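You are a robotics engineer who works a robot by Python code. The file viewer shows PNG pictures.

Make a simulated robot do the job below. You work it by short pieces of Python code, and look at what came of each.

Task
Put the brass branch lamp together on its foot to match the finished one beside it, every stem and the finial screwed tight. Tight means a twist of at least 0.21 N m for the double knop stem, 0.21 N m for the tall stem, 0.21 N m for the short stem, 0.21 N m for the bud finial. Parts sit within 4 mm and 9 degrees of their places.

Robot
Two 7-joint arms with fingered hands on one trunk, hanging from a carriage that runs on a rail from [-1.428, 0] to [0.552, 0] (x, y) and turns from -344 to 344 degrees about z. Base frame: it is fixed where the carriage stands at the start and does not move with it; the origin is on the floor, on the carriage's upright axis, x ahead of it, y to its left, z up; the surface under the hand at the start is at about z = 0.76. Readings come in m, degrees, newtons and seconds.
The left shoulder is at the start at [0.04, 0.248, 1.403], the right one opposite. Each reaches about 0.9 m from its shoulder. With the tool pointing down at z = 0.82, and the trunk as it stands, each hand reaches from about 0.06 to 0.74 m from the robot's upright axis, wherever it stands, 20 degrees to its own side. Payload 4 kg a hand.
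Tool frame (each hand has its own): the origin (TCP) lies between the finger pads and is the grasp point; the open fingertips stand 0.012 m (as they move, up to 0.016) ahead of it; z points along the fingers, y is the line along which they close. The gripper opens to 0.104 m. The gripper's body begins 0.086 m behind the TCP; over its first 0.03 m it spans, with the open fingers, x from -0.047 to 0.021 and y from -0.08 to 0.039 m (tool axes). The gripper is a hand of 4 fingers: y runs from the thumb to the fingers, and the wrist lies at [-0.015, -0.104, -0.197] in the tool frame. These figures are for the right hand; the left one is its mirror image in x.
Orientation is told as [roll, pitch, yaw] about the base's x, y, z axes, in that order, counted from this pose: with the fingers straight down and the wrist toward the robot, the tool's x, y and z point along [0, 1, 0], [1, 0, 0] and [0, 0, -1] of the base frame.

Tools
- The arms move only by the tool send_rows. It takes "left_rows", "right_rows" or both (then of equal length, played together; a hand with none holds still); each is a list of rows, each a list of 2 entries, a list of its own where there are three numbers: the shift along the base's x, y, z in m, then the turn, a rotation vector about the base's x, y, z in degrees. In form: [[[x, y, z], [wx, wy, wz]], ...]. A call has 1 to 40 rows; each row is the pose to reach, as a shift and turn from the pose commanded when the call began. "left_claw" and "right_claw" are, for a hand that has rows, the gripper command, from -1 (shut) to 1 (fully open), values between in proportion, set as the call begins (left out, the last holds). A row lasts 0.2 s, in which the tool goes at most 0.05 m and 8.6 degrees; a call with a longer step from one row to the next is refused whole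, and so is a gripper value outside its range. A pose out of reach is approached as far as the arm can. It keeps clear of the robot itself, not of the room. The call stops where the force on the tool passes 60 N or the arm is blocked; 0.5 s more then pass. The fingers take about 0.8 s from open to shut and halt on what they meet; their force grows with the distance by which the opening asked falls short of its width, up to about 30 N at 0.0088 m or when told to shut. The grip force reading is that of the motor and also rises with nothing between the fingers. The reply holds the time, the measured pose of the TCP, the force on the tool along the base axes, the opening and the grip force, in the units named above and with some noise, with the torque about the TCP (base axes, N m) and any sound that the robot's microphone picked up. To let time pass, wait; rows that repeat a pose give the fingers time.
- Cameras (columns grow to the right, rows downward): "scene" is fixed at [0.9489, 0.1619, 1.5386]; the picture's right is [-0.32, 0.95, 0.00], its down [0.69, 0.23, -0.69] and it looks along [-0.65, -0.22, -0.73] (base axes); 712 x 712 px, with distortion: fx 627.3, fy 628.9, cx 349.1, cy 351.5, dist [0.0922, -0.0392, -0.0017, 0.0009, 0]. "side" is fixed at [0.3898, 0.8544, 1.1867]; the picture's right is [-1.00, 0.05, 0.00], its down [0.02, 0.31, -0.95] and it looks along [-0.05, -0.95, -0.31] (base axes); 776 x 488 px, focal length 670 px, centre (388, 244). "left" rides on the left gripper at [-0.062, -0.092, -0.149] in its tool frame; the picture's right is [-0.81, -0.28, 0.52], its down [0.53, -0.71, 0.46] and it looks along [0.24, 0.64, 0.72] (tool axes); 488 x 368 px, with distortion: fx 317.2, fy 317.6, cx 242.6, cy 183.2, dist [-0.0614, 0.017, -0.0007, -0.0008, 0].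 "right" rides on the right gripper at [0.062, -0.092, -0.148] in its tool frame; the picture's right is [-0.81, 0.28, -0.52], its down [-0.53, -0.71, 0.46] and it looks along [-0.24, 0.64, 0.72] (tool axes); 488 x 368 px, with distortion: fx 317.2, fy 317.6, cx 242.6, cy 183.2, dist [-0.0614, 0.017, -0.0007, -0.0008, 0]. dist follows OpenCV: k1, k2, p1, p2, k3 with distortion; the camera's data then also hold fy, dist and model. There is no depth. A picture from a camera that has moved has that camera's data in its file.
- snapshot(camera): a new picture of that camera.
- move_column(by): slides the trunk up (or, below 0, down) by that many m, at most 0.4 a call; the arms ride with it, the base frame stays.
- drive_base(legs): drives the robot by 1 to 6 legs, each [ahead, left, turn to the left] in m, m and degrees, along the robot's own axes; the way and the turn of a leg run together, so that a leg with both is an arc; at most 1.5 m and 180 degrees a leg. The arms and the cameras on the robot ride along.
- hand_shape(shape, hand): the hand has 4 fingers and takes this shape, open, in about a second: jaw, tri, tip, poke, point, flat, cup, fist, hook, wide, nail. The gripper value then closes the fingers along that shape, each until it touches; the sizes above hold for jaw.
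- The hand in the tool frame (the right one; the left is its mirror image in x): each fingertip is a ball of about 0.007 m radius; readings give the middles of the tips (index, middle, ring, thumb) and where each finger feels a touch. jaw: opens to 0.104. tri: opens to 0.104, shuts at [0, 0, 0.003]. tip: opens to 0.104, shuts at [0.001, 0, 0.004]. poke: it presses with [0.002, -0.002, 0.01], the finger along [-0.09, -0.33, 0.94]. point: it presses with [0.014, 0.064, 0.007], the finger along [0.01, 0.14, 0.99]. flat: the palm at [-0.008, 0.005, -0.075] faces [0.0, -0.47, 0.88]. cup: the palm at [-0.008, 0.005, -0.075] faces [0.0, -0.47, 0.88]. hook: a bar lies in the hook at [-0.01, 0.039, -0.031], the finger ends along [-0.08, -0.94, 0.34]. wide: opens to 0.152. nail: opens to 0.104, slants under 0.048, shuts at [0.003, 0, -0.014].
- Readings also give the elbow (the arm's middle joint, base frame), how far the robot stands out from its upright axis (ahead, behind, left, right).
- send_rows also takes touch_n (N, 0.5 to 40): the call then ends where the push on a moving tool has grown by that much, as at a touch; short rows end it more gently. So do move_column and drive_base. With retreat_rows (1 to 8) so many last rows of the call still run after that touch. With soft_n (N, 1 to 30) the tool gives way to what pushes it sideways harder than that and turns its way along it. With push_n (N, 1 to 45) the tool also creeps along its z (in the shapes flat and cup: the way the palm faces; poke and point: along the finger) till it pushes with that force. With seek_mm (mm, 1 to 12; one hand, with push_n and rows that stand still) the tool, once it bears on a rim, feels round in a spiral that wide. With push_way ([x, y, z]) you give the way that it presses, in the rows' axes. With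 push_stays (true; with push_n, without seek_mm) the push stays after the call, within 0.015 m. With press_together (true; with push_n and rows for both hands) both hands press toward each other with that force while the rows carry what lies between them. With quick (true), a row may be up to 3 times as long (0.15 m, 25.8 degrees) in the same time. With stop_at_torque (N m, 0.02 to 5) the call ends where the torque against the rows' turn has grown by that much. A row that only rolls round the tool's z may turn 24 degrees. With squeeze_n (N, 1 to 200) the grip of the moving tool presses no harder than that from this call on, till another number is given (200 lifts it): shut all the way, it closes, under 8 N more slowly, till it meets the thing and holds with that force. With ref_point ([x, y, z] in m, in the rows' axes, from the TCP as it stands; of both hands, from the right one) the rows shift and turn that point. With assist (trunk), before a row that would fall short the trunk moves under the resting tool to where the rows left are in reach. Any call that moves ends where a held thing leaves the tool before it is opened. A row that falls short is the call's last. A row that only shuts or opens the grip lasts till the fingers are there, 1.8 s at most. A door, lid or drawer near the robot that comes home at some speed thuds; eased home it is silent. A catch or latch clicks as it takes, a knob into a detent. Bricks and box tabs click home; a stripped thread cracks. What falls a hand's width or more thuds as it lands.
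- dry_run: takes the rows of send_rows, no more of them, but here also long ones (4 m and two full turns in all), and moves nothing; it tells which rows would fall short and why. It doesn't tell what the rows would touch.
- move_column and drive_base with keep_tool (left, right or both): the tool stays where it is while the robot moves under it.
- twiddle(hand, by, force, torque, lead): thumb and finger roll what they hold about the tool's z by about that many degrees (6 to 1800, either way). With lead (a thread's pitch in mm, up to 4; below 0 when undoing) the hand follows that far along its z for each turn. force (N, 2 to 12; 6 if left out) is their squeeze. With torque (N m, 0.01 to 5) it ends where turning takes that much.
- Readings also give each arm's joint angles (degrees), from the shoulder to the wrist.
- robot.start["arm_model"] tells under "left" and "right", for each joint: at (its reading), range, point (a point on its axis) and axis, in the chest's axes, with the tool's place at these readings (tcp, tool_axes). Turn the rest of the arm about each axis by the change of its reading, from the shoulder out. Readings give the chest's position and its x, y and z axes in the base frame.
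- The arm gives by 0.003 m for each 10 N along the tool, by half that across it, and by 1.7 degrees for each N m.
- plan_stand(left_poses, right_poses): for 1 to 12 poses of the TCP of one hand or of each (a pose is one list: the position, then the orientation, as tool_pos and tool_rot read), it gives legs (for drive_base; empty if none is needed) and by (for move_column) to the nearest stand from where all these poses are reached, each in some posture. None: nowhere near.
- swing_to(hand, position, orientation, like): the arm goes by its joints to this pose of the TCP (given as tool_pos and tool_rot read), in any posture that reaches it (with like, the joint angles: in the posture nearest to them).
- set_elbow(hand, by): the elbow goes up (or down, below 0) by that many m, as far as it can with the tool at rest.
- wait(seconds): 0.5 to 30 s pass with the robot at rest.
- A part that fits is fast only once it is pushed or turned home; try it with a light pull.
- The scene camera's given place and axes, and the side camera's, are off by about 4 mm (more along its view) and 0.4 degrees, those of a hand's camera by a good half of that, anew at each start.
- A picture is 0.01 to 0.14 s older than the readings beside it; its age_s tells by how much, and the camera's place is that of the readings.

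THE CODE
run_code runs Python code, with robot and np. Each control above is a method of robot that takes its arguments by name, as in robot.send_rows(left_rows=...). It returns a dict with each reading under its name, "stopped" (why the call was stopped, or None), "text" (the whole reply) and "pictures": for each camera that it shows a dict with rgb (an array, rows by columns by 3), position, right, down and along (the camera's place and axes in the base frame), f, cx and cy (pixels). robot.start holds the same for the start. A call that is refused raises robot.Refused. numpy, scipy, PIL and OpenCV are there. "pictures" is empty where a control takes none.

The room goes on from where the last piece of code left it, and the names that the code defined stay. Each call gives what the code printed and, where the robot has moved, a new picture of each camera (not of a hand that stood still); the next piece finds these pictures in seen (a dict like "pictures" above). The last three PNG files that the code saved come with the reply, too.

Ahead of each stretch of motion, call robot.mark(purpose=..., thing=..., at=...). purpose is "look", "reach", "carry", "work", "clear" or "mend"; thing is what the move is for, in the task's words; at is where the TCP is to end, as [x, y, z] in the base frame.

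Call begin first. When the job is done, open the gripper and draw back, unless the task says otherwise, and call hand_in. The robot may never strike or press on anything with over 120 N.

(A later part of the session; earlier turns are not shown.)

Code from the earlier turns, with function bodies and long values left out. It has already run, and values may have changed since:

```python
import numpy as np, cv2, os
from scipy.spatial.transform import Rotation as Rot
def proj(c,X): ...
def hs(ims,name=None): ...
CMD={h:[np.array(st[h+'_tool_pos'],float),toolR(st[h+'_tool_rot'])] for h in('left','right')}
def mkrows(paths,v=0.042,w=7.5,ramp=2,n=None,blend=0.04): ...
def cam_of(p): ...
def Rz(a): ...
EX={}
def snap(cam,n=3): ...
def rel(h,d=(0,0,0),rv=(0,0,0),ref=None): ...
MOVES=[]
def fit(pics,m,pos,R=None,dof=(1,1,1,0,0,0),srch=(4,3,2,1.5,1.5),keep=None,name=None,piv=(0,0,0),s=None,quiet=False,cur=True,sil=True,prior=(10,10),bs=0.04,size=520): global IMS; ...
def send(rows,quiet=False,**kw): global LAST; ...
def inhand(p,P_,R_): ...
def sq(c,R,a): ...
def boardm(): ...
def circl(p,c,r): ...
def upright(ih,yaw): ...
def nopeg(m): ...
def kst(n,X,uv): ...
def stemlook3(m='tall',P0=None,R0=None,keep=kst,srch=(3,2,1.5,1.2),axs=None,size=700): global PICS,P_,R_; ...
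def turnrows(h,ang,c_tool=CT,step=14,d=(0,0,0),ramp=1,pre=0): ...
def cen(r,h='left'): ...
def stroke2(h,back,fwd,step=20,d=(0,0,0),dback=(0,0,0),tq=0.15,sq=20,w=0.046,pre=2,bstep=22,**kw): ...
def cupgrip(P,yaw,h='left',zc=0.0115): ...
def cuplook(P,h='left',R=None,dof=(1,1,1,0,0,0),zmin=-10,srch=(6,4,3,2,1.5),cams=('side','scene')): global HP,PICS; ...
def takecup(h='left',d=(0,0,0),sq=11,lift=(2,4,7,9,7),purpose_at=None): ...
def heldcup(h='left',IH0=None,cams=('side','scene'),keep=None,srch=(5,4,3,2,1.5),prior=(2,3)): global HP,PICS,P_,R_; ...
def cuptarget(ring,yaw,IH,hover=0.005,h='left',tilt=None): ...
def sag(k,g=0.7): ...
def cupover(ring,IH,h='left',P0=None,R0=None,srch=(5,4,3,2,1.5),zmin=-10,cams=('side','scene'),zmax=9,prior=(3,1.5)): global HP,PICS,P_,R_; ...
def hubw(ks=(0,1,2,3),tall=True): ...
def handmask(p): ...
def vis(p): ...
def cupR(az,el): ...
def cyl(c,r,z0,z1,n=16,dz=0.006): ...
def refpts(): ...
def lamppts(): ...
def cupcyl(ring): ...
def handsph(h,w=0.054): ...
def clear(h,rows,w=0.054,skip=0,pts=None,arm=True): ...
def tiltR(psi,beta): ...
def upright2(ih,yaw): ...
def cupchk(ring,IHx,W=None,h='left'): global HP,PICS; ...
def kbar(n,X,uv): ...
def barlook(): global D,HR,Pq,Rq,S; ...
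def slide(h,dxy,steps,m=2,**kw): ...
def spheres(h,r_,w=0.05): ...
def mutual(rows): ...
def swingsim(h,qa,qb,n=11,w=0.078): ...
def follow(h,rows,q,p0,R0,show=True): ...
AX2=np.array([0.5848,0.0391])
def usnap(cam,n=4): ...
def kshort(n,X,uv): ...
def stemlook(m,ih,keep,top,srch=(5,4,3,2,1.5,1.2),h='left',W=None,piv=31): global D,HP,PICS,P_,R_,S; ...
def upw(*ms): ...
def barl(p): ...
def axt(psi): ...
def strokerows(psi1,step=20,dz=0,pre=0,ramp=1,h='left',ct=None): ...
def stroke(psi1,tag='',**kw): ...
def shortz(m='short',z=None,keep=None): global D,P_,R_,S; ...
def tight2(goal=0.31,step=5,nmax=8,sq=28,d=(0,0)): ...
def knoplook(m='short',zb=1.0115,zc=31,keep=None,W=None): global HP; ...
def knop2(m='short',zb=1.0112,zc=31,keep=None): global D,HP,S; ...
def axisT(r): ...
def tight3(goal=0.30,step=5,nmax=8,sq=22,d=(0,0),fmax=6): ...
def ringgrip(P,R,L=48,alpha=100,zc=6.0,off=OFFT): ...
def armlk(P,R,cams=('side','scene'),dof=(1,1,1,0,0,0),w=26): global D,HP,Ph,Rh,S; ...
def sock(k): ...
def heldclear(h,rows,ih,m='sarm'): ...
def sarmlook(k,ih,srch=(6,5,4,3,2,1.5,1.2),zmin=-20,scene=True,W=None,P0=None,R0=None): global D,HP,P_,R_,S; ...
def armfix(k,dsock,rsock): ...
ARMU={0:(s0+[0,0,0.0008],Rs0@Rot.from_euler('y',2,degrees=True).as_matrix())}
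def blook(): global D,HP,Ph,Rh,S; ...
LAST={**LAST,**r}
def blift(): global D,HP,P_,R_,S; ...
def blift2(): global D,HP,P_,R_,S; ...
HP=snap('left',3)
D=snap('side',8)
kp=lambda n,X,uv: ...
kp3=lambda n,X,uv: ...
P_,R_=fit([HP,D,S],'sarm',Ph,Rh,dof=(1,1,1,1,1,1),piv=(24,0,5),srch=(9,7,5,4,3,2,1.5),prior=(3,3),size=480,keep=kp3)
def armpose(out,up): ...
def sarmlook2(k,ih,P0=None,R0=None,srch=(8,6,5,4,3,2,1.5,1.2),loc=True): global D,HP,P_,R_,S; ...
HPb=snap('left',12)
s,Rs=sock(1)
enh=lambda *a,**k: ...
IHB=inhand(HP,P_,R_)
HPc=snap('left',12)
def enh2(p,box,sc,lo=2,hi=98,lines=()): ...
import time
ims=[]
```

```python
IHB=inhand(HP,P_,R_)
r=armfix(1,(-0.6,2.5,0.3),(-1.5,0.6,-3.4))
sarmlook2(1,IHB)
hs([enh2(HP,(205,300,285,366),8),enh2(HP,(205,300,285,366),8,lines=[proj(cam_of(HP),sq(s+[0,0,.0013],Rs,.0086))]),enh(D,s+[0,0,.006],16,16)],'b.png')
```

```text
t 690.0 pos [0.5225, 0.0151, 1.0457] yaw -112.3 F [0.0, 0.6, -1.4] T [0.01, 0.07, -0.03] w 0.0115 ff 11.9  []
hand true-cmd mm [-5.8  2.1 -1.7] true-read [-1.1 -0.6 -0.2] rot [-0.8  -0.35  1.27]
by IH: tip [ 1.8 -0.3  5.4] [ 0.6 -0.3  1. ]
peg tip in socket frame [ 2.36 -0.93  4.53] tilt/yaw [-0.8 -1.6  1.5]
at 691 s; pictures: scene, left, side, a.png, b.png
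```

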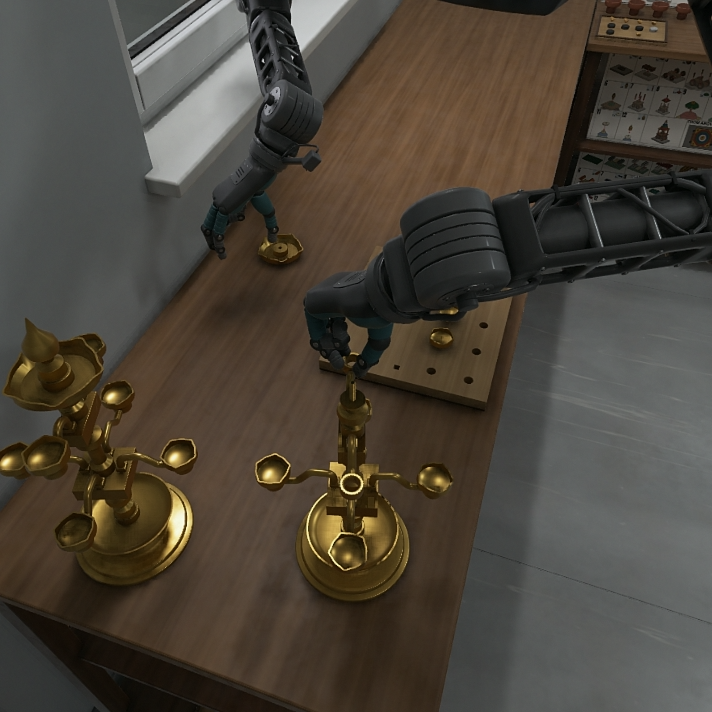

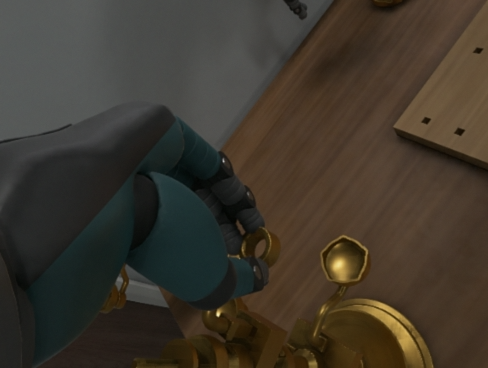

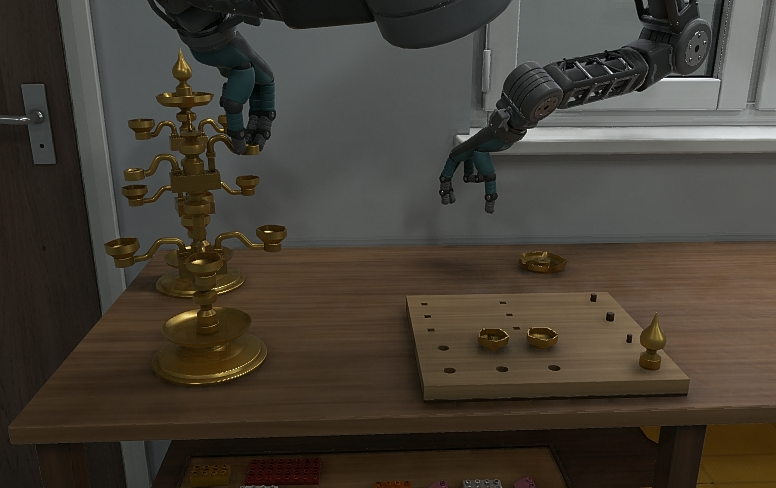

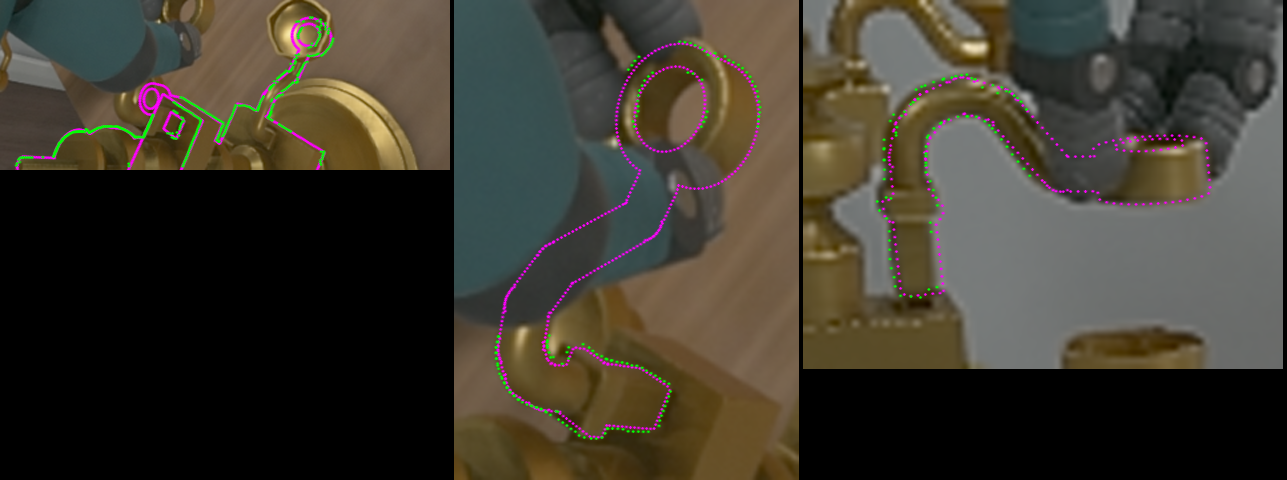

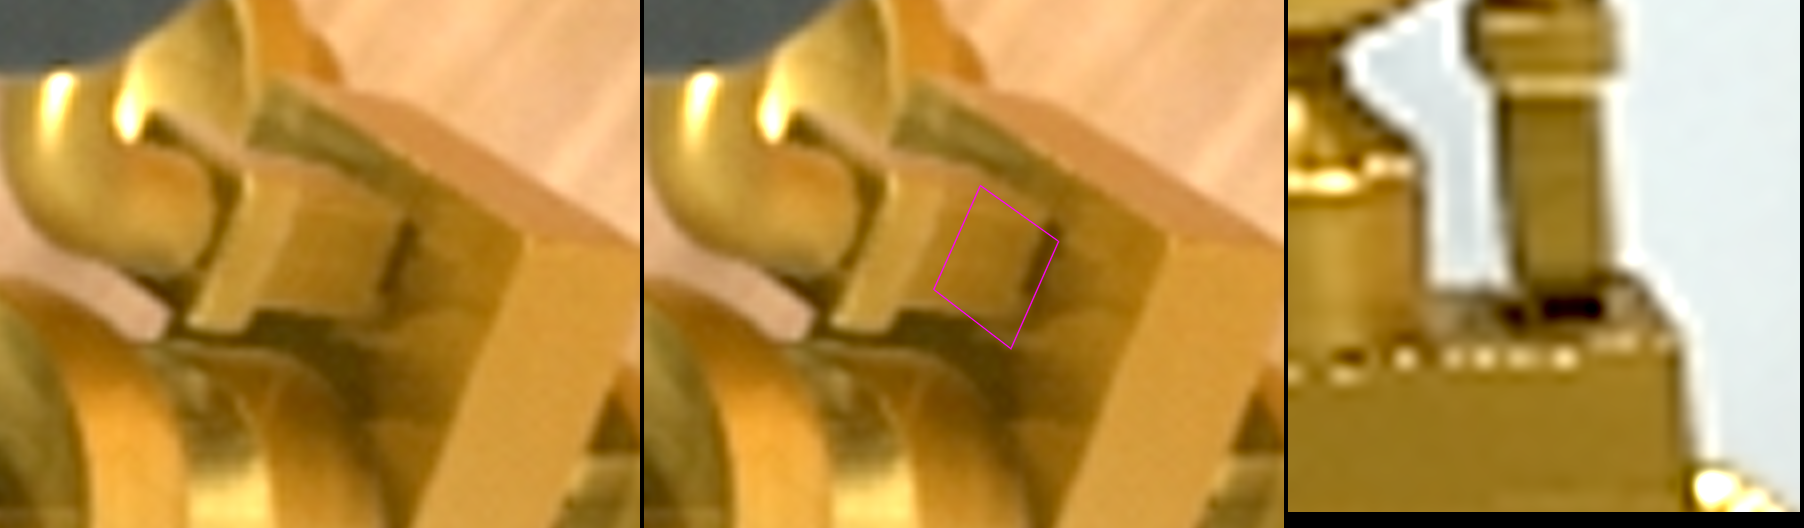

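```python
IHB=inhand(HP,P_,R_)
r=slide('left',(0.9,-0.5),[1.2,1.4,1.6,1.8],m=1,touch_n=2.2)
sarmlook2(1,IHB)
hs([enh2(HP,(205,300,285,366),8),enh(D,s+[0,0,.006],16,16)],'b.png')
```

```text
t 692.1 stopped: None
  left pos [0.5233, 0.0147, 1.0418] rot [4.7, -0.1, -112.3] d(mm) [-4.8  2.8  0.7] F [-0.4, 0.1, 0.5] T [0.0, -0.05, 0.01] w 0.0093 ff 11.9
    q [39.9, 47.3, -49.2, 97.9, 88.9, -70.5, -62.9] elbow [0.3391, 0.3832, 1.231] tips [[-0.0086, 0.0134, 0.0036], [0.0093, 0.0088, 0.0043], [0.0256, -0.0037, -0.0661], [0.0012, -0.0147, 0.0033]]
  | left_touch: [[-0.007, 0.0089, 0.0041], [0.0057, 0.004, 0.0037], -, [-0.0011, -0.0108, 0.0044]]
went down 6.0
hand true-cmd mm [-5.6  2.5 -0.3] true-read [-0.9 -0.3 -1. ] rot [-0.78 -0.37  0.97]
by IH: tip [ 1.2 -0.3  0. ] [-0.8 -1.4  1.2]
peg tip in socket frame [-0.08 -2.24  3.31] tilt/yaw [-0.   1.9  2.4]
at 692 s; pictures: scene, left, side, a.png, b.png
```

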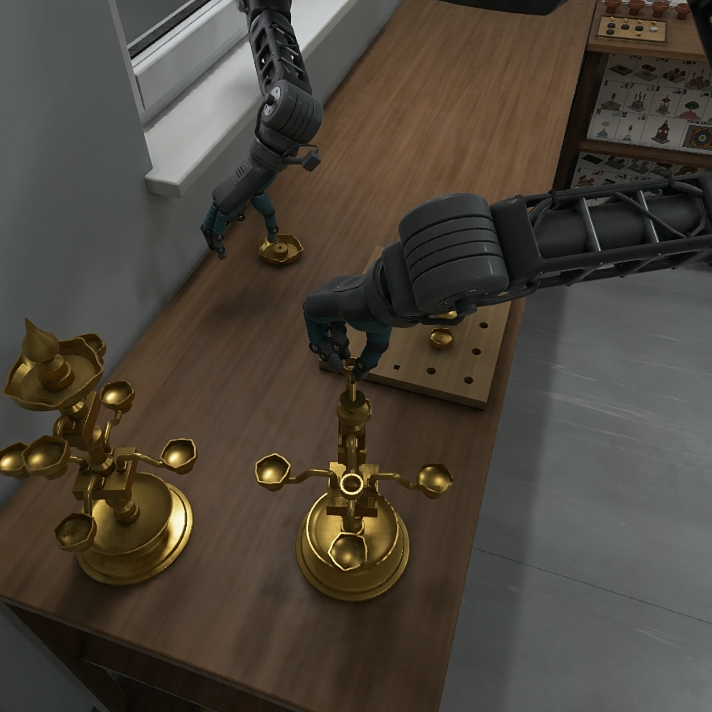

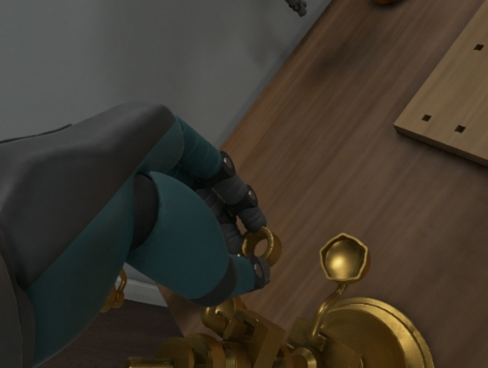

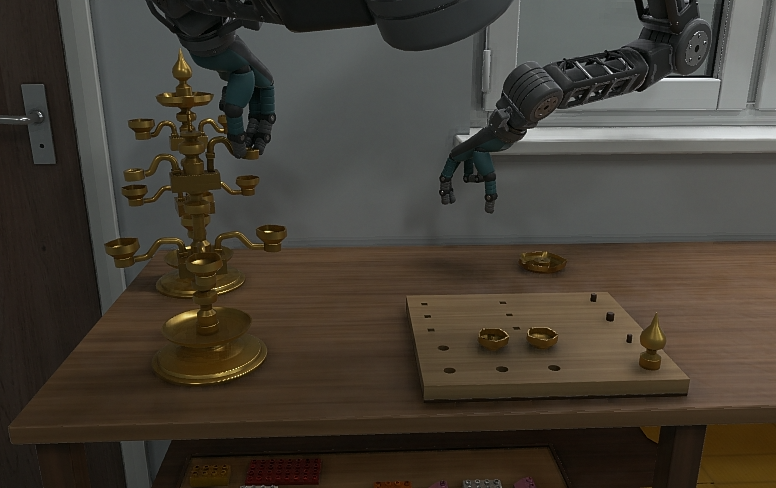

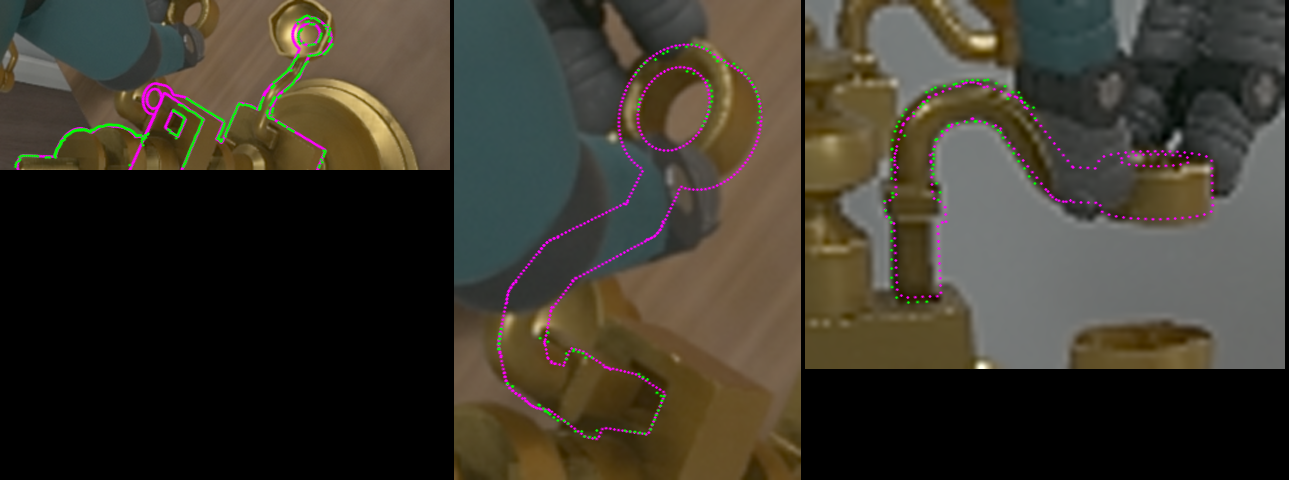

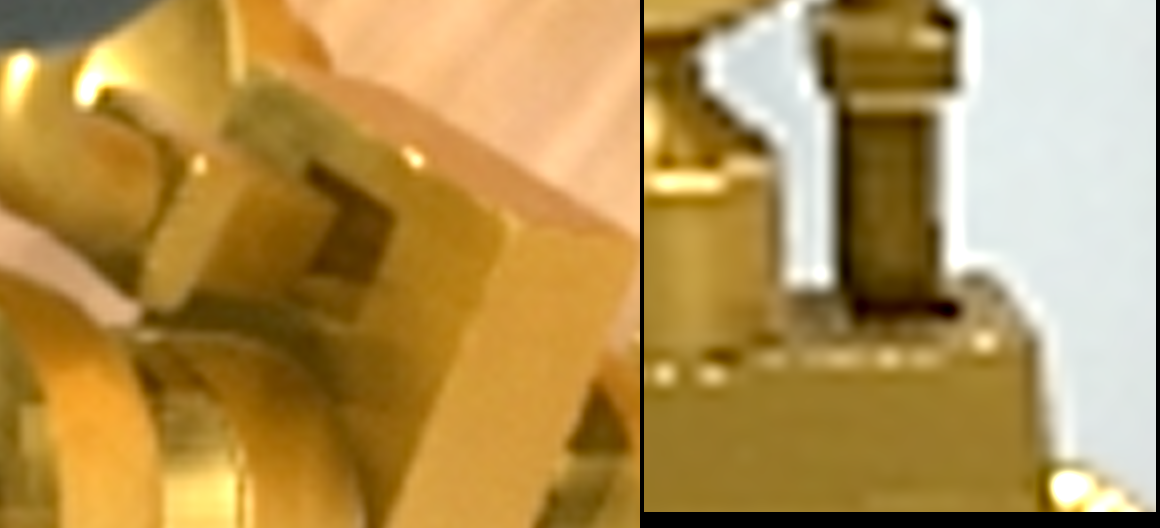

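```python
robot.mark(purpose='mend',thing='second short arm (peg on the rim of its socket)',at=[0.522,0.017,1.041])
ringc=CMD['left'][0]+CMD['left'][1]@[-.004,-.001,.007]
wp=rel('left',Rs@np.array([1.0,-2.1,-0.4]),(0,0,2.6),ref=ringc)
rows=mkrows({'left':[wp]},n=5,ramp=1)['left']; print((rows*[1000,1000,1000,1,1,1]).round(1))
r=send({'left':rows},touch_n=2.5)
HP=snap('left',5); D=usnap('side',8)
hs([enh2(HP,(200,295,285,366),8),enh(D,s+[0,0,.006],16,16)],'b.png')
```

```text
[[-0.2  0.2 -0.   0.  -0.   0.3]
 [-0.6  0.7 -0.1  0.  -0.   1. ]
 [-0.9  1.1 -0.2  0.  -0.   1.6]
 [-1.3  1.6 -0.3  0.  -0.   2.3]
 [-1.5  1.8 -0.4  0.  -0.   2.6]]
t 693.5 stopped: None
  left pos [0.5209, 0.0155, 1.0386] rot [4.8, -0.1, -110.2] d(mm) [-5.7  1.8 -2.1] F [-0.1, 0.6, 1.2] T [-0.01, -0.03, -0.03] w 0.0096 ff 12.4
    q [39.0, 48.3, -49.0, 99.3, 87.9, -68.9, -60.6] elbow [0.3395, 0.3898, 1.2327] tips [[-0.008, 0.0127, 0.004], [0.0093, 0.0088, 0.0043], [0.0256, -0.0037, -0.0661], [0.0012, -0.0147, 0.0033]]
  | left_touch: [[-0.007, 0.009, 0.004], [0.0063, 0.0047, 0.0037], -, [-0.0009, -0.0113, 0.0022]]
at 694 s; pictures: scene, side, b.png
```

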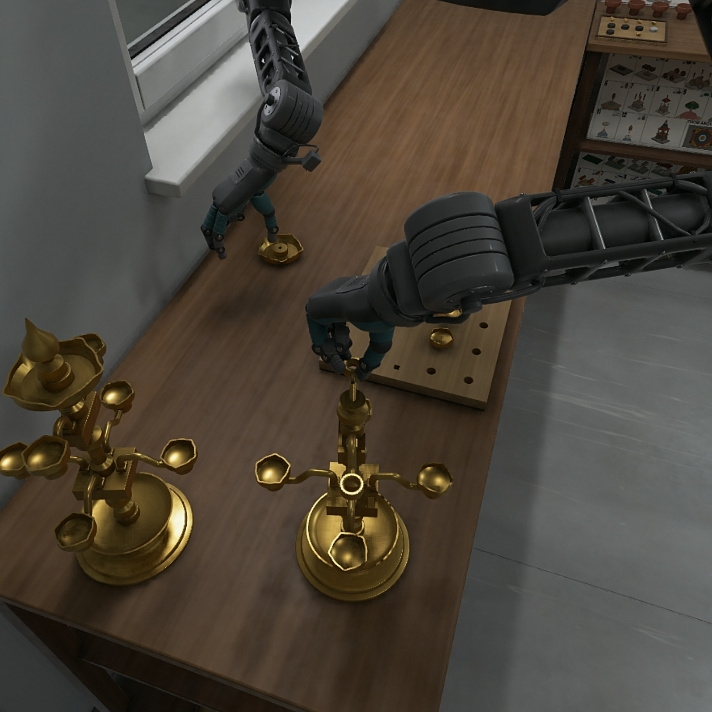

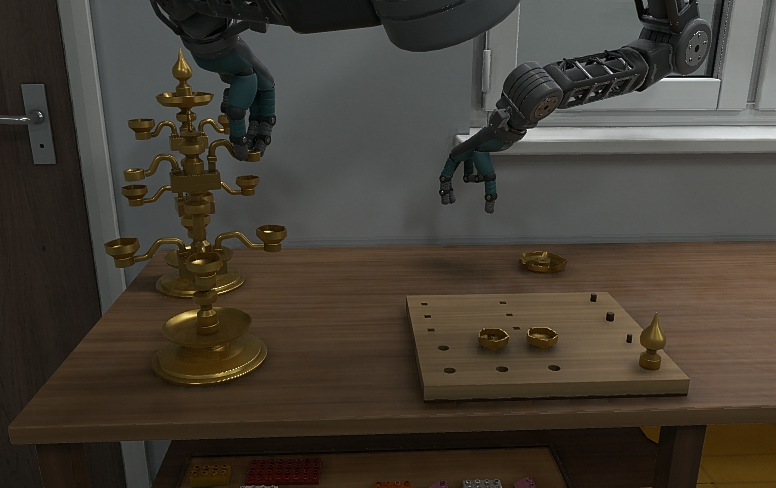

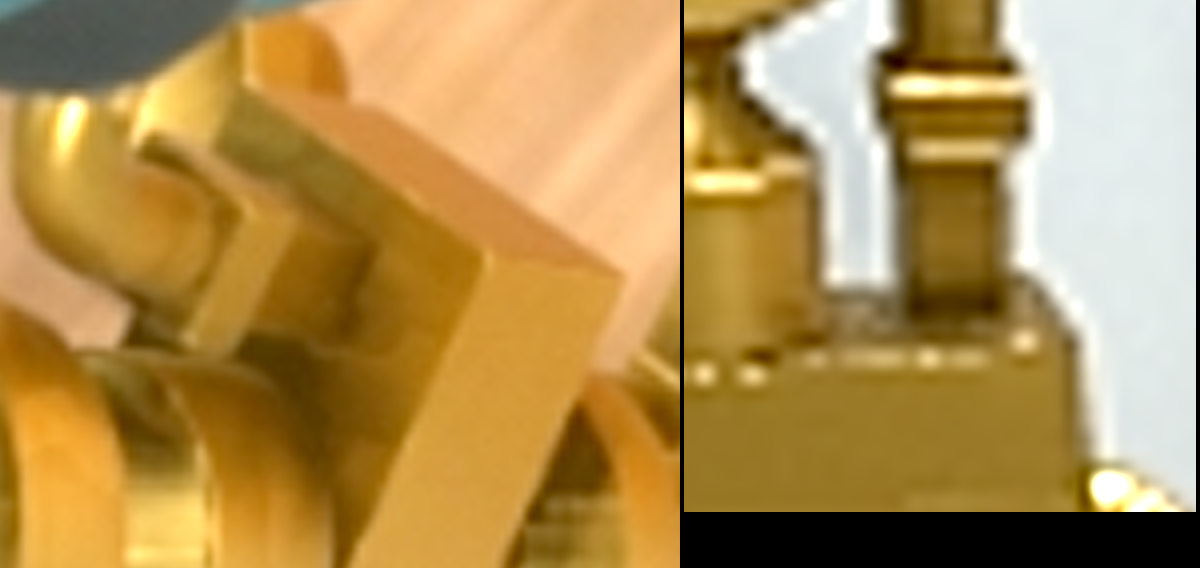

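```python
robot.mark(purpose='carry',thing='second short arm',at=[0.521,0.016,1.026])
r=slide('left',(0.2,0.0),[1.4,1.8,2,2,2,1.7,1.3],m=1,touch_n=2.5)
HP=snap('left',5); D=usnap('side',8)
hs([enh2(HP,(200,295,285,366),8),enh(D,s+[-0.02,0,.006],36,8)],'b.png')
```

```text
t 696.6 stopped: stopped in row 8 (left hand): the force on the tool changed by as much as was asked; the commanded pose now lies on the row's line, as far along as the tool got
  left pos [0.5222, 0.0155, 1.0276] rot [4.8, -0.1, -110.2] d(mm) [-4.6  1.8 -3.1] F [0.9, -0.6, 1.3] T [0.0, 0.0, -0.04] w 0.0106 ff 11.9
    q [38.3, 47.6, -49.4, 98.1, 87.4, -68.2, -61.7] elbow [0.3383, 0.3892, 1.2277] tips [[-0.008, 0.0127, 0.004], [0.0093, 0.0088, 0.0043], [0.0256, -0.0037, -0.0661], [-0.0001, -0.016, 0.0032]]
  | left_touch: [[-0.0062, 0.0092, 0.004], [0.006, 0.0042, 0.0041], -, [-0.0015, -0.0102, 0.0025]]
went down 10.0
at 697 s; pictures: scene, left, side, b.png
```

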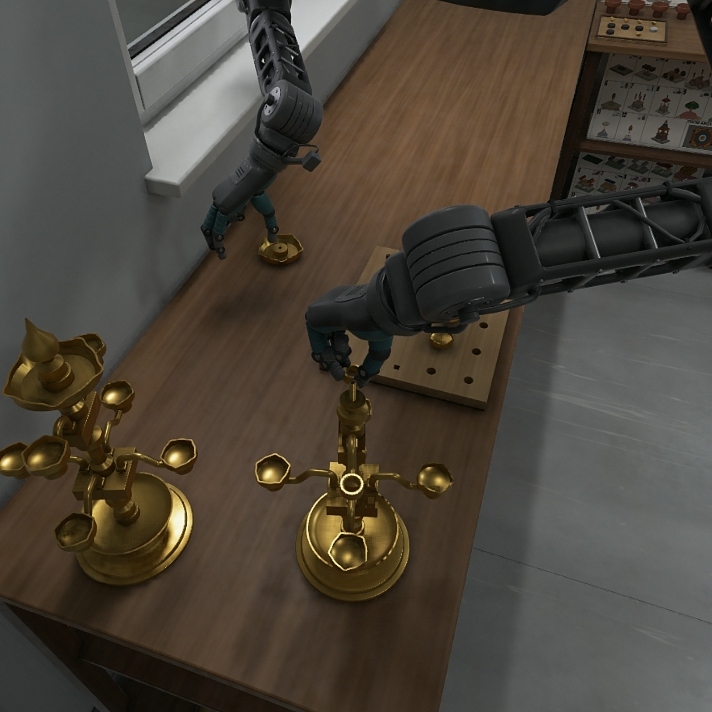

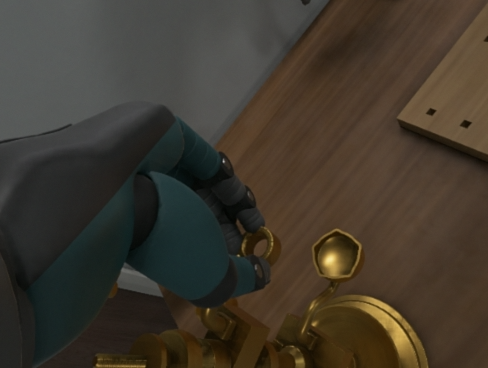

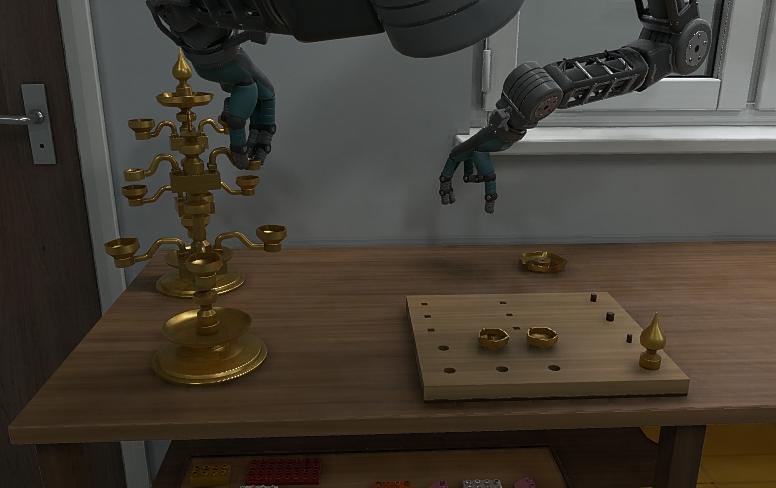

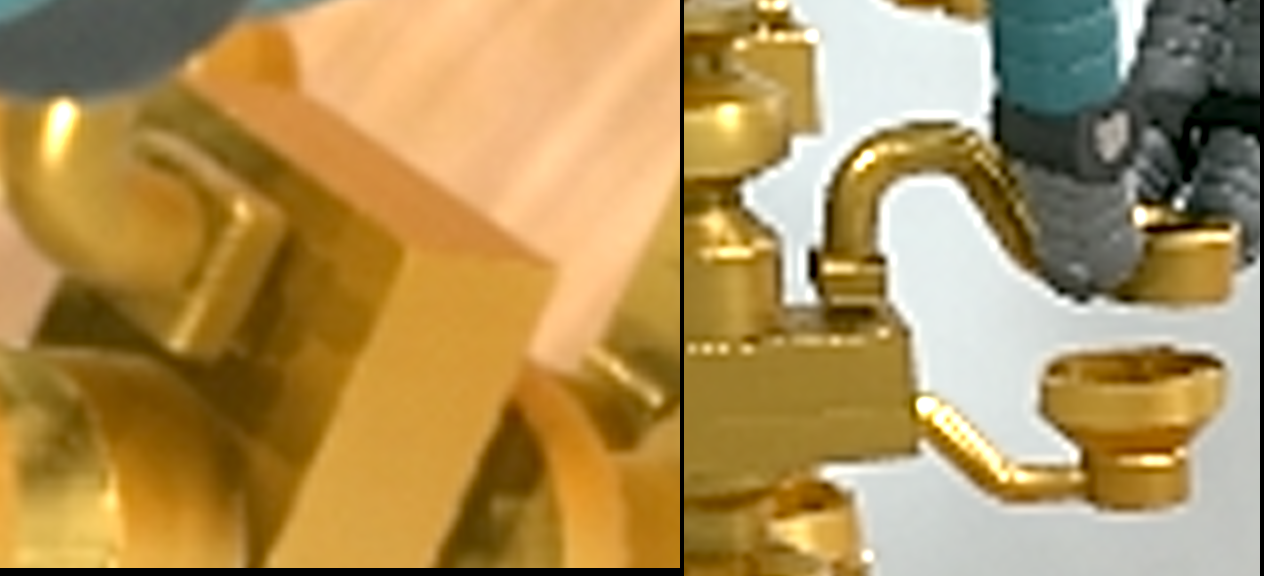

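```python
print(ARMU[0][0] if isinstance(ARMU[0],(tuple,list)) else ARMU[0])
S=usnap('scene',6)
Pn,Rn_=fit([D],'sarm',s+[0,0,.004],Rs@Rot.from_euler('y',2,degrees=True).as_matrix(),dof=(1,0,1,0,1,0),piv=(24,0,5),srch=(6,5,4,3,2,1.5),prior=(3,4),size=520,keep=lambda n,X,uv:(X[:,2]>0.5)&((X[:,0]<25)|(X[:,0]>52)))
A=IMS[:]
print((Rs.T@(Pn-s)*1000).round(1),Rot.from_matrix(Rs.T@Rn_).as_euler('xyz',degrees=True).round(1))
hs(A+[enh(D,np.r_[AX2,1.018],40,9)],'b.png')
```

```text
[0.6044 0.0452 1.0118]
fit pos [0.5648 0.0324 1.0163] rpy [   1.2    5.7 -162.1] n [84] bias [0.24] med 0.19 sd [0.15 0.16 0.56]
[ 0.8 -0.3  5.9] [1.2 5.7 0.1]
at 697 s; pictures: b.png
```

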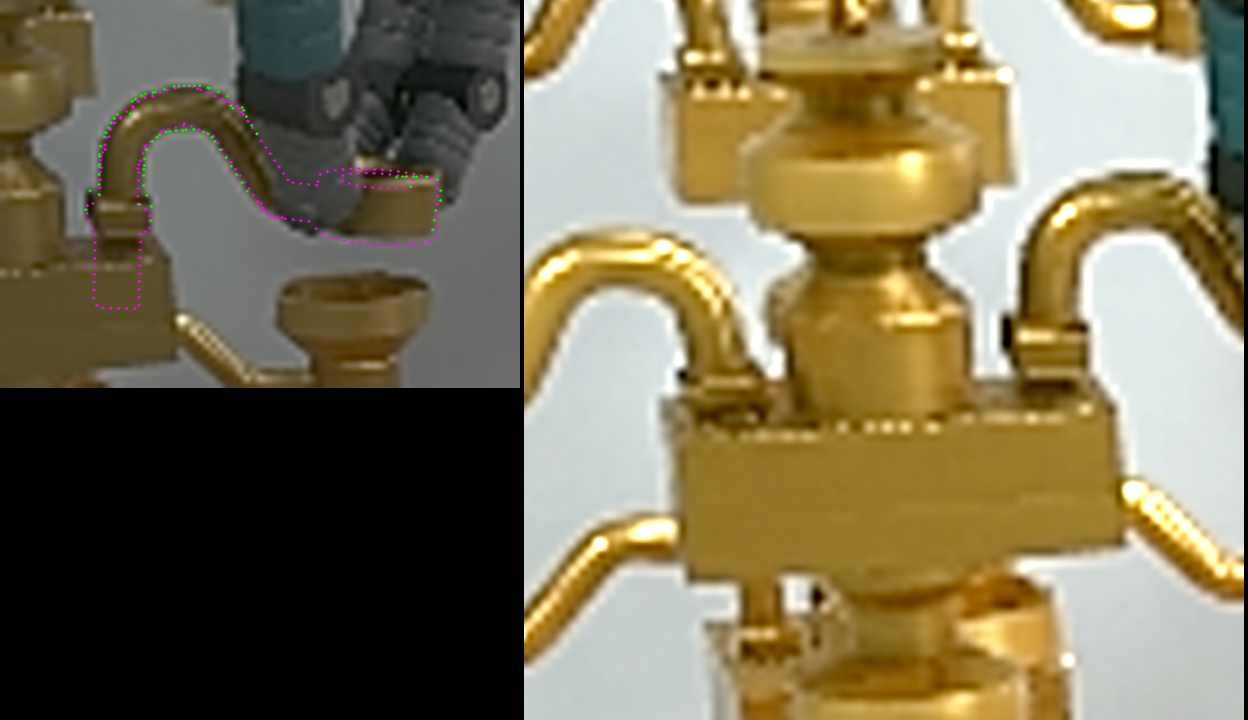

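```python
robot.mark(purpose='work',thing='second short arm (seat its peg)',at=[0.523,0.016,1.027])
rows=np.zeros((5,6)); ringv=CMD['left'][1]@[-.004,-.001,.007]
for i,(a,up,inw) in enumerate([(-1.2,0.6,0.2),(-2.5,0.8,0.4),(-3.6,0.6,0.6),(-4.4,0.1,0.7),(-4.6,-0.3,0.7)]):
    rv=Rs@[0,a,0]; Rr=Rot.from_rotvec(np.radians(rv)).as_matrix(); rows[i,:3]=ringv-Rr@ringv+Rs@[-inw/1000,0,up/1000]; rows[i,3:]=rv
clear('left',rows,w=0.02)
r=send({'left':rows},touch_n=3.5)
def seatchk():
    global D,Pn,Rn_
    D=usnap('side',8)
    Pn,Rn_=fit([D],'sarm',Pn,Rn_,dof=(1,0,1,0,1,0),piv=(24,0,5),srch=(7,6,5,4,3,2,1.5),prior=(4,5),size=520,keep=lambda n,X,uv:(X[:,2]>0.5)&((X[:,0]<25)|(X[:,0]>52)))
    A=IMS[:]
    print((Rs.T@(Pn-s)*1000).round(1),Rot.from_matrix(Rs.T@Rn_).as_euler('xyz',degrees=True).round(1))
    hs(A+[enh(D,np.r_[AX2,1.018],40,9)],'b.png')
seatchk()
```

```text
lamp [20 19 19 18 18] 
  by [19 19 19 19 19] 
 ref 176.0 wall 401.0 q [ 39.  46. -49.  94.  92. -71. -63.]
t 698.4 stopped: None
  left pos [0.5238, 0.0164, 1.0269] rot [1.1, -3.0, -110.0] d(mm) [-4.2  2.3 -3.3] F [-0.2, -0.4, -0.9] T [0.0, -0.05, -0.02] w 0.0107 ff 11.9
    q [38.5, 46.4, -48.4, 94.2, 91.9, -70.4, -63.6] elbow [0.3365, 0.3816, 1.2242] tips [[-0.009, 0.0114, 0.0051], [0.0093, 0.0088, 0.0043], [0.0256, -0.0037, -0.0661], [0.0014, -0.0158, 0.003]]
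  | left_touch: [[-0.0071, 0.0084, 0.004], [0.0046, 0.0028, 0.0043], -, [-0.0005, -0.0113, 0.0033]]
fit pos [0.5657 0.0324 1.0124] rpy [  -0.     1.9 -162.2] n [89] bias [0.24] med 0.25 sd [0.15 0.18 0.7 ]
[ 0. -0.  2.] [-0.   1.9 -0. ]
at 699 s; pictures: scene, left, side, b.png
```

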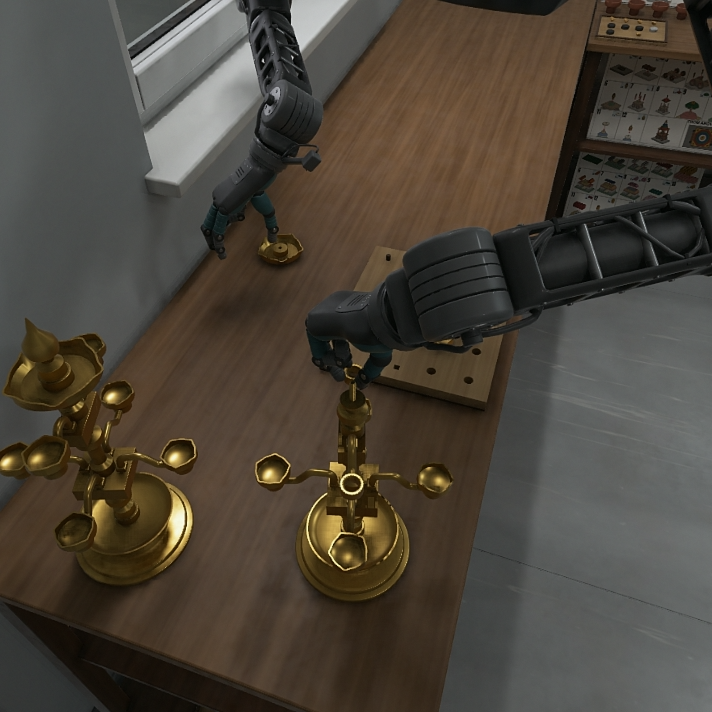

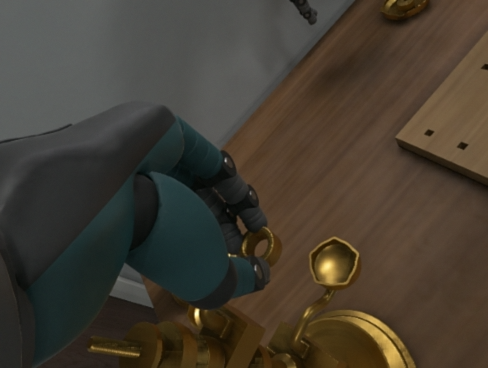

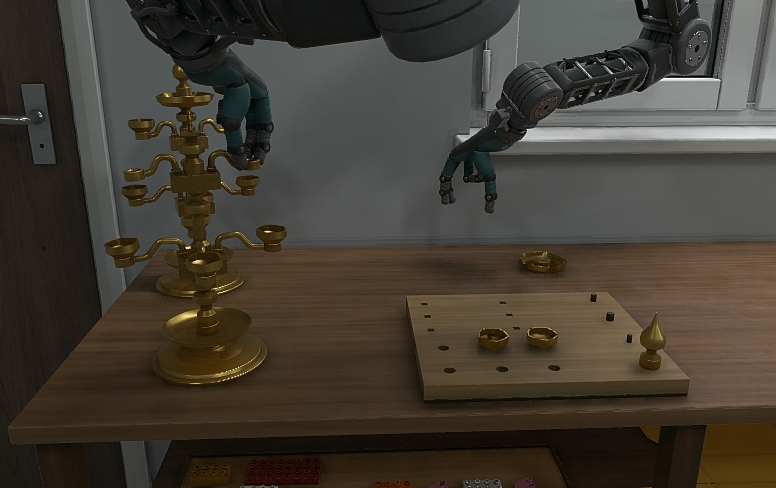

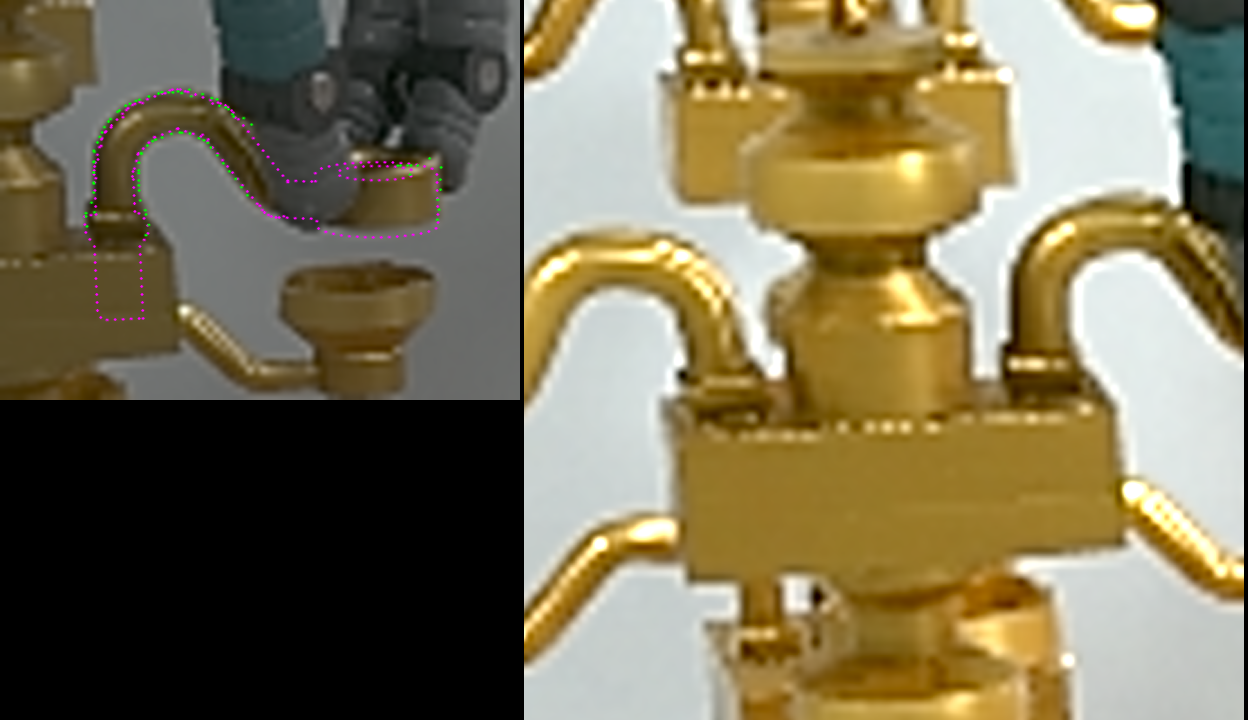

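```python
D=snap('side',6); S=snap('scene',4)
CU={}
A=[]
for n,p in(('c3',[0.149,0.070,0.7854]),('c4',[0.213,0.070,0.7854])):
    CU[n]=fit([D],'cup',np.array(p),Rz(20),dof=(1,0,1,0,0,0),srch=(5,4,3,2,1.5),prior=(2,4),size=400,keep=lambda n,X,uv:X[:,2]>2); A+=IMS[:]
hs(A,'a.png')
for i,(pre,rows,kw,r) in enumerate(MOVES):
    if 'left' in rows and 95<i<150:
        h='left'; p0=pre[h][0]; x=rows[h]
        print(i,len(x),'from',p0.round(4),'last',(x[-1]*[1000,1000,1000,1,1,1]).round(1),kw,'->',(r['stopped'] or '')[:12],r[h+'_tool_pos'],r[h+'_tool_rot'],'w',r[h+'_width'],cen(r)[0] if cen(r) is not None else None)
```

```text
9, 49.6] w 0.0182 [ 0.7 -2.1 14.9]
103 6 from [0.5914 0.04   1.0089] last [  5.   -1.  -17.9   0.7  -1.3  -0. ] {} ->  [0.5898, 0.0417, 0.9893] [0.0, -0.4, 49.9] w 0.0182 [ 2.  -2.4 15.1]
104 3 from [0.5963 0.039  0.991 ] last [-1.4 -0.3 -1.8  0.   0.   0. ] {} ->  [0.5899, 0.0406, 0.9863] [0.0, -0.4, 49.9] w 0.0182 [ 1.2 -2.1 15.2]
105 10 from [0.5949 0.0387 0.9892] last [-0.7 -0.4 -9.   0.   0.   0. ] {'touch_n': 4} -> stopped in r [0.5892, 0.0394, 0.9793] [0.0, -0.4, 49.9] w 0.0184 [ 2.3 -2.  15.3]
106 10 from [0.5942 0.0383 0.9819] last [  -2.5   -3.3    0.     0.     0.  -125. ] {'push_n': 3, 'stop_at_torque': 0.15} ->  [0.5856, 0.0386, 0.9781] [0.3, -0.6, -75.2] w 0.0184 [ 0.6 -2.9 15. ]
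107 11 from [0.5917 0.0351 0.9807] last [  -1.7    4.5    0.     0.     0.  -130. ] {'push_n': 3, 'stop_at_torque': 0.15} ->  [0.5842, 0.0418, 0.9786] [0.5, -0.9, 155.0] w 0.0177 [-0.6 -2.5 15.2]
108 14 from [0.5901 0.0396 0.9812] last [  3.4  -0.6   0.3   0.    0.  255. ] {'left_claw': -0.11538461538461531} ->  [0.5871, 0.0403, 0.9778] [0.0, -0.5, 49.8] w 0.047 None
109 18 from [0.5935 0.0389 0.9815] last [  -3.6    0.8    0.     0.     0.  -255. ] {'stop_at_torque': 0.15, 'squeeze_n': 20, 'left_claw': -1, 'push_n': 2} ->  [0.5843, 0.0421, 0.9768] [0.4, -0.6, 155.1] w 0.0201 [ 1.6 -1.6 14.9]
110 14 from [0.5899 0.0398 0.9794] last [  3.2  -0.8   0.2   0.    0.  255. ] {'left_claw': -0.11538461538461531} ->  [0.587, 0.0395, 0.9745] [0.1, -0.8, 49.9] w 0.0466 None
111 16 from [0.5931 0.039  0.9796] last [  -3.2    0.8   -0.8    0.     0.  -255. ] {'stop_at_torque': 0.15, 'squeeze_n': 18, 'left_claw': -1} ->  [0.5848, 0.0393, 0.9756] [0.6, -0.4, 154.7] w 0.0208 [-0.4 -0.9 15.3]
112 14 from [0.5899 0.0398 0.9788] last [  3.2  -0.8   0.    0.    0.  255. ] {'left_claw': -0.11538461538461531} ->  [0.5872, 0.0405, 0.9769] [0.4, -0.5, 49.9] w 0.0463 None
113 16 from [0.5931 0.039  0.9788] last [  -3.2    0.8   -0.8    0.     0.  -255. ] {'stop_at_torque': 0.15, 'squeeze_n': 18, 'left_claw': -1} ->  [0.5852, 0.0415, 0.9753] [0.6, -0.6, 154.9] w 0.0201 [ 2.1 -2.5 15.1]
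114 14 from [0.5899 0.0398 0.9779] last [  3.2  -0.8   0.    0.    0.  255. ] {'left_claw': -0.11538461538461531} ->  [0.5878, 0.0416, 0.9743] [0.1, -0.9, 50.1] w 0.0472 None
115 19 from [0.5931 0.039  0.9779] last [  -3.2    0.8   -0.8    0.     0.  -255. ] {'stop_at_torque': 0.15, 'squeeze_n': 18, 'left_claw': -1} ->  [0.5856, 0.0417, 0.9736] [0.5, -0.7, 154.9] w 0.0208 [-0.3 -0.9 15.2]
116 14 from [0.5899 0.0398 0.9771] last [  3.2  -0.8   0.3   0.    0.  255. ] {'left_claw': -0.11538461538461531} ->  [0.5873, 0.0397, 0.9742] [0.0, -0.9, 50.0] w 0.0457 None
117 28 from [0.5931 0.039  0.9774] last [  -3.2    0.8   -0.7    0.     0.  -255. ] {'stop_at_torque': 0.15, 'squeeze_n': 20, 'left_claw': -1} -> stopped in r [0.5861, 0.0395, 0.9739] [0.4, -0.6, 0.5] w 0.0197 [ 0.3  0.3 14.6]
118 2 from [0.5931 0.037  0.9772] last [ 0.  0.  0.  0.  0. -5.] {'squeeze_n': 28, 'left_claw': -1} ->  [0.5861, 0.0392, 0.9738] [0.4, -0.7, -4.1] w 0.0187 [ 1.6 -0.5 14.9]
119 2 from [0.5931 0.037  0.9772] last [ 0.  0.  0.  0.  0. -5.] {'squeeze_n': 28, 'left_claw': -1} ->  [0.5858, 0.0394, 0.9738] [0.3, -0.8, -9.3] w 0.0187 [ 2.  -0.7 15.1]
120 2 from [0.5931 0.037  0.9772] last [ 0.  0.  0.  0.  0. -3.] {'squeeze_n': 28, 'left_claw': -1} ->  [0.586, 0.0393, 0.9738] [0.4, -0.7, -12.0] w 0.0187 [ 0.3 -0.3 14.5]
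121 2 from [0.5931 0.037  0.9772] last [ 0.  0.  0.  0.  0. -3.] {'squeeze_n': 28, 'left_claw': -1} ->  [0.5859, 0.0393, 0.9739] [0.2, -0.8, -15.2] w 0.0181 [ 0.5 -0.4 14.9]
122 2 from [0.5931 0.037  0.9772] last [ 0.  0.  0.  0.  0. -3.] {'squeeze_n': 28, 'left_claw': -1} ->  [0.5858, 0.0393, 0.9739] [0.1, -0.9, -18.0] w 0.0181 [ 0.9  0.1 14.4]
123 1 from [0.5931 0.037  0.9772] last [0. 0. 0. 0. 0. 0.] {'left_claw': 0.0769230769230771} ->  [0.5858, 0.0392, 0.974] [0.2, -0.9, -18.5] w 0.057 None
124 13 from [0.5931 0.037  0.9772] last [-143.5 -126.5 -188.3    0.5    0.4  -43.6] {} ->  [0.4434, -0.0882, 0.7879] [0.5, 0.0, -61.9] w 0.0566 None
125 5 from [ 0.4497 -0.0895  0.7889] last [-0.3  0.5 -0.   0.   0.   0. ] {'squeeze_n': 11, 'left_claw': -1} ->  [0.4427, -0.0876, 0.7869] [0.5, 0.0, -61.9] w 0.0292 [ 3.9 -1.4 18.6]
126 5 from [ 0.4494 -0.0889  0.7889] last [ 0.  0. 29.  0.  0.  0.] {} ->  [0.4453, -0.0867, 0.8141] [0.3, 0.0, -62.5] w 0.0291 [ 3.6 -1.3 18.8]
127 17 from [ 0.4494 -0.0889  0.8179] last [227.8 151.5 130.7   1.2   1.8   1.5] {} ->  [0.6697, 0.0648, 0.9458] [-0.7, 1.6, -60.6] w 0.0284 [ 4.3 -1.4 19.6]
128 9 from [0.6772 0.0626 0.9486] last [  1.3  -1.  -13.5   0.    0.    0. ] {'touch_n': 3} ->  [0.6719, 0.0647, 0.9338] [-0.7, 1.6, -60.6] w 0.0283 [ 2.1 -1.7 18.8]
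129 2 from [0.6785 0.0616 0.9351] last [0. 0. 3. 0. 0. 0.] {'left_claw': 0.03846153846153855} ->  [0.6735, 0.0639, 0.9356] [-0.7, 1.6, -60.6] w 0.0545 None
130 17 from [0.6785 0.0616 0.9381] last [-314.6 -183.8 -121.7   -0.2   -2.2   50.5] {} ->  [0.3575, -0.1204, 0.813] [0.6, 0.0, -10.4] w 0.0545 None
131 5 from [ 0.3639 -0.1222  0.8164] last [  0.4  -0.9 -28.4   0.    0.    0. ] {} ->  [0.3589, -0.1207, 0.7859] [0.6, 0.1, -10.4] w 0.0545 None
132 5 from [ 0.3643 -0.1232  0.788 ] last [-0.4  0.   0.3  0.   0.   0. ] {'squeeze_n': 11, 'left_claw': -1} ->  [0.3578, -0.1215, 0.7863] [0.6, 0.1, -10.4] w 0.0289 [ 3.3 -2.3 19. ]
133 5 from [ 0.3639 -0.1232  0.7883] last [ 0.  0. 29.  0.  0.  0.] {} ->  [0.3573, -0.1205, 0.8141] [0.6, 0.1, -10.4] w 0.029 [ 2.  -1.8 19. ]
134 12 from [ 0.3639 -0.1232  0.8173] last [257.7  72.8 133.6   0.4   0.5  17. ] {} ->  [0.615, -0.0486, 0.9483] [0.8, 0.0, 6.8] w 0.029 [ 4.9 -2.2 19. ]
135 10 from [ 0.6216 -0.0504  0.9509] last [ -0.6   0.  -16.5   0.    0.    0. ] {'touch_n': 3} ->  [0.6145, -0.0482, 0.9305] [0.7, 0.5, 6.9] w 0.0291 [ 3.7 -2.5 18.8]
136 2 from [ 0.621  -0.0504  0.9344] last [0. 0. 3. 0. 0. 0.] {'left_claw': 0.0769230769230771} ->  [0.6147, -0.0498, 0.9337] [0.7, 0.5, 6.9] w 0.0566 None
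137 16 from [ 0.621  -0.0504  0.9374] last [-259.8   30.8 -125.   -28.3   19.5  -82.6] {} ->  [0.3548, -0.0162, 0.8083] [-30.5, -0.3, -78.0] w 0.0566 None
138 5 from [ 0.3612 -0.0196  0.8124] last [ -0.5  -1.1 -26.2   0.    0.   -3. ] {} ->  [0.3545, -0.0196, 0.7818] [-30.4, -0.3, -81.2] w 0.0566 None
139 5 from [ 0.3607 -0.0207  0.7862] last [-1.   0.7 -0.7  0.   0.   0. ] {'squeeze_n': 11, 'left_claw': -1} ->  [0.3533, -0.0188, 0.7831] [-30.4, -0.3, -81.2] w 0.031 [ 1.2 -1.1 19.7]
140 14 from [ 0.3597 -0.02    0.7855] last [142.3  28.8 165.   19.6 -55.8  21. ] {} ->  [0.4938, 0.0099, 0.9475] [28.0, -1.1, -58.9] w 0.0277 [ 6.1 -1.7 19.3]
141 9 from [0.502  0.0088 0.9505] last [  0.2   0.  -17.4  -0.8   2.3   0. ] {'touch_n': 3} -> stopped in r [0.4963, 0.0108, 0.9412] [25.9, -0.5, -58.9] w 0.0287 [ 5.7 -1.8 18.8]
142 3 from [0.5023 0.0088 0.9438] last [-3.  -0.4  0.3  0.   0.   0. ] {} ->  [0.493, 0.0115, 0.9414] [25.9, -0.5, -58.9] w 0.0282 [ 4.5 -1.4 18.4]
143 3 from [0.4993 0.0084 0.9441] last [-0.9 -2.5  0.   0.   0.   0. ] {} ->  [0.4911, 0.0079, 0.9412] [25.9, -0.5, -58.9] w 0.0282 [ 4.1 -1.2 18.3]
144 7 from [0.4984 0.0059 0.9441] last [ -0.5  -0.5 -10.7   0.    0.    0. ] {'touch_n': 3} ->  [0.4912, 0.0075, 0.9307] [26.0, -0.6, -58.9] w 0.0278 [ 5.  -1.1 18.1]
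145 2 from [0.4979 0.0054 0.9334] last [0. 0. 3. 0. 0. 0.] {'left_claw': 0.0769230769230771} ->  [0.4903, 0.0077, 0.933] [25.9, -0.5, -58.9] w 0.0553 None
146 13 from [0.4979 0.0054 0.9364] last [-213.5  123.9 -108.2  -24.4   11.5   67.2] {} ->  [0.2761, 0.1331, 0.8249] [0.4, -0.1, 9.8] w 0.0553 None
147 5 from [0.2844 0.1293 0.8282] last [  1.5  -1.3 -25.3   0.    0.    0. ] {} ->  [0.28, 0.1309, 0.8] [0.4, -0.1, 9.8] w 0.0553 None
148 5 from [0.2859 0.128  0.8029] last [-0.8  0.4 -0.   0.   0.   0. ] {'squeeze_n': 11, 'left_claw': -1} ->  [0.2788, 0.1308, 0.7992] [0.4, -0.1, 9.8] w 0.0304 [-1.2 -1.7 19.1]
149 6 from [0.2851 0.1284 0.8029] last [ 0.  0. 31.  0.  0.  0.] {} ->  [0.2786, 0.1317, 0.8309] [0.4, -0.1, 9.8] w 0.0302 [-0.4 -1.6 19.4]
at 701 s; pictures: a.png
```

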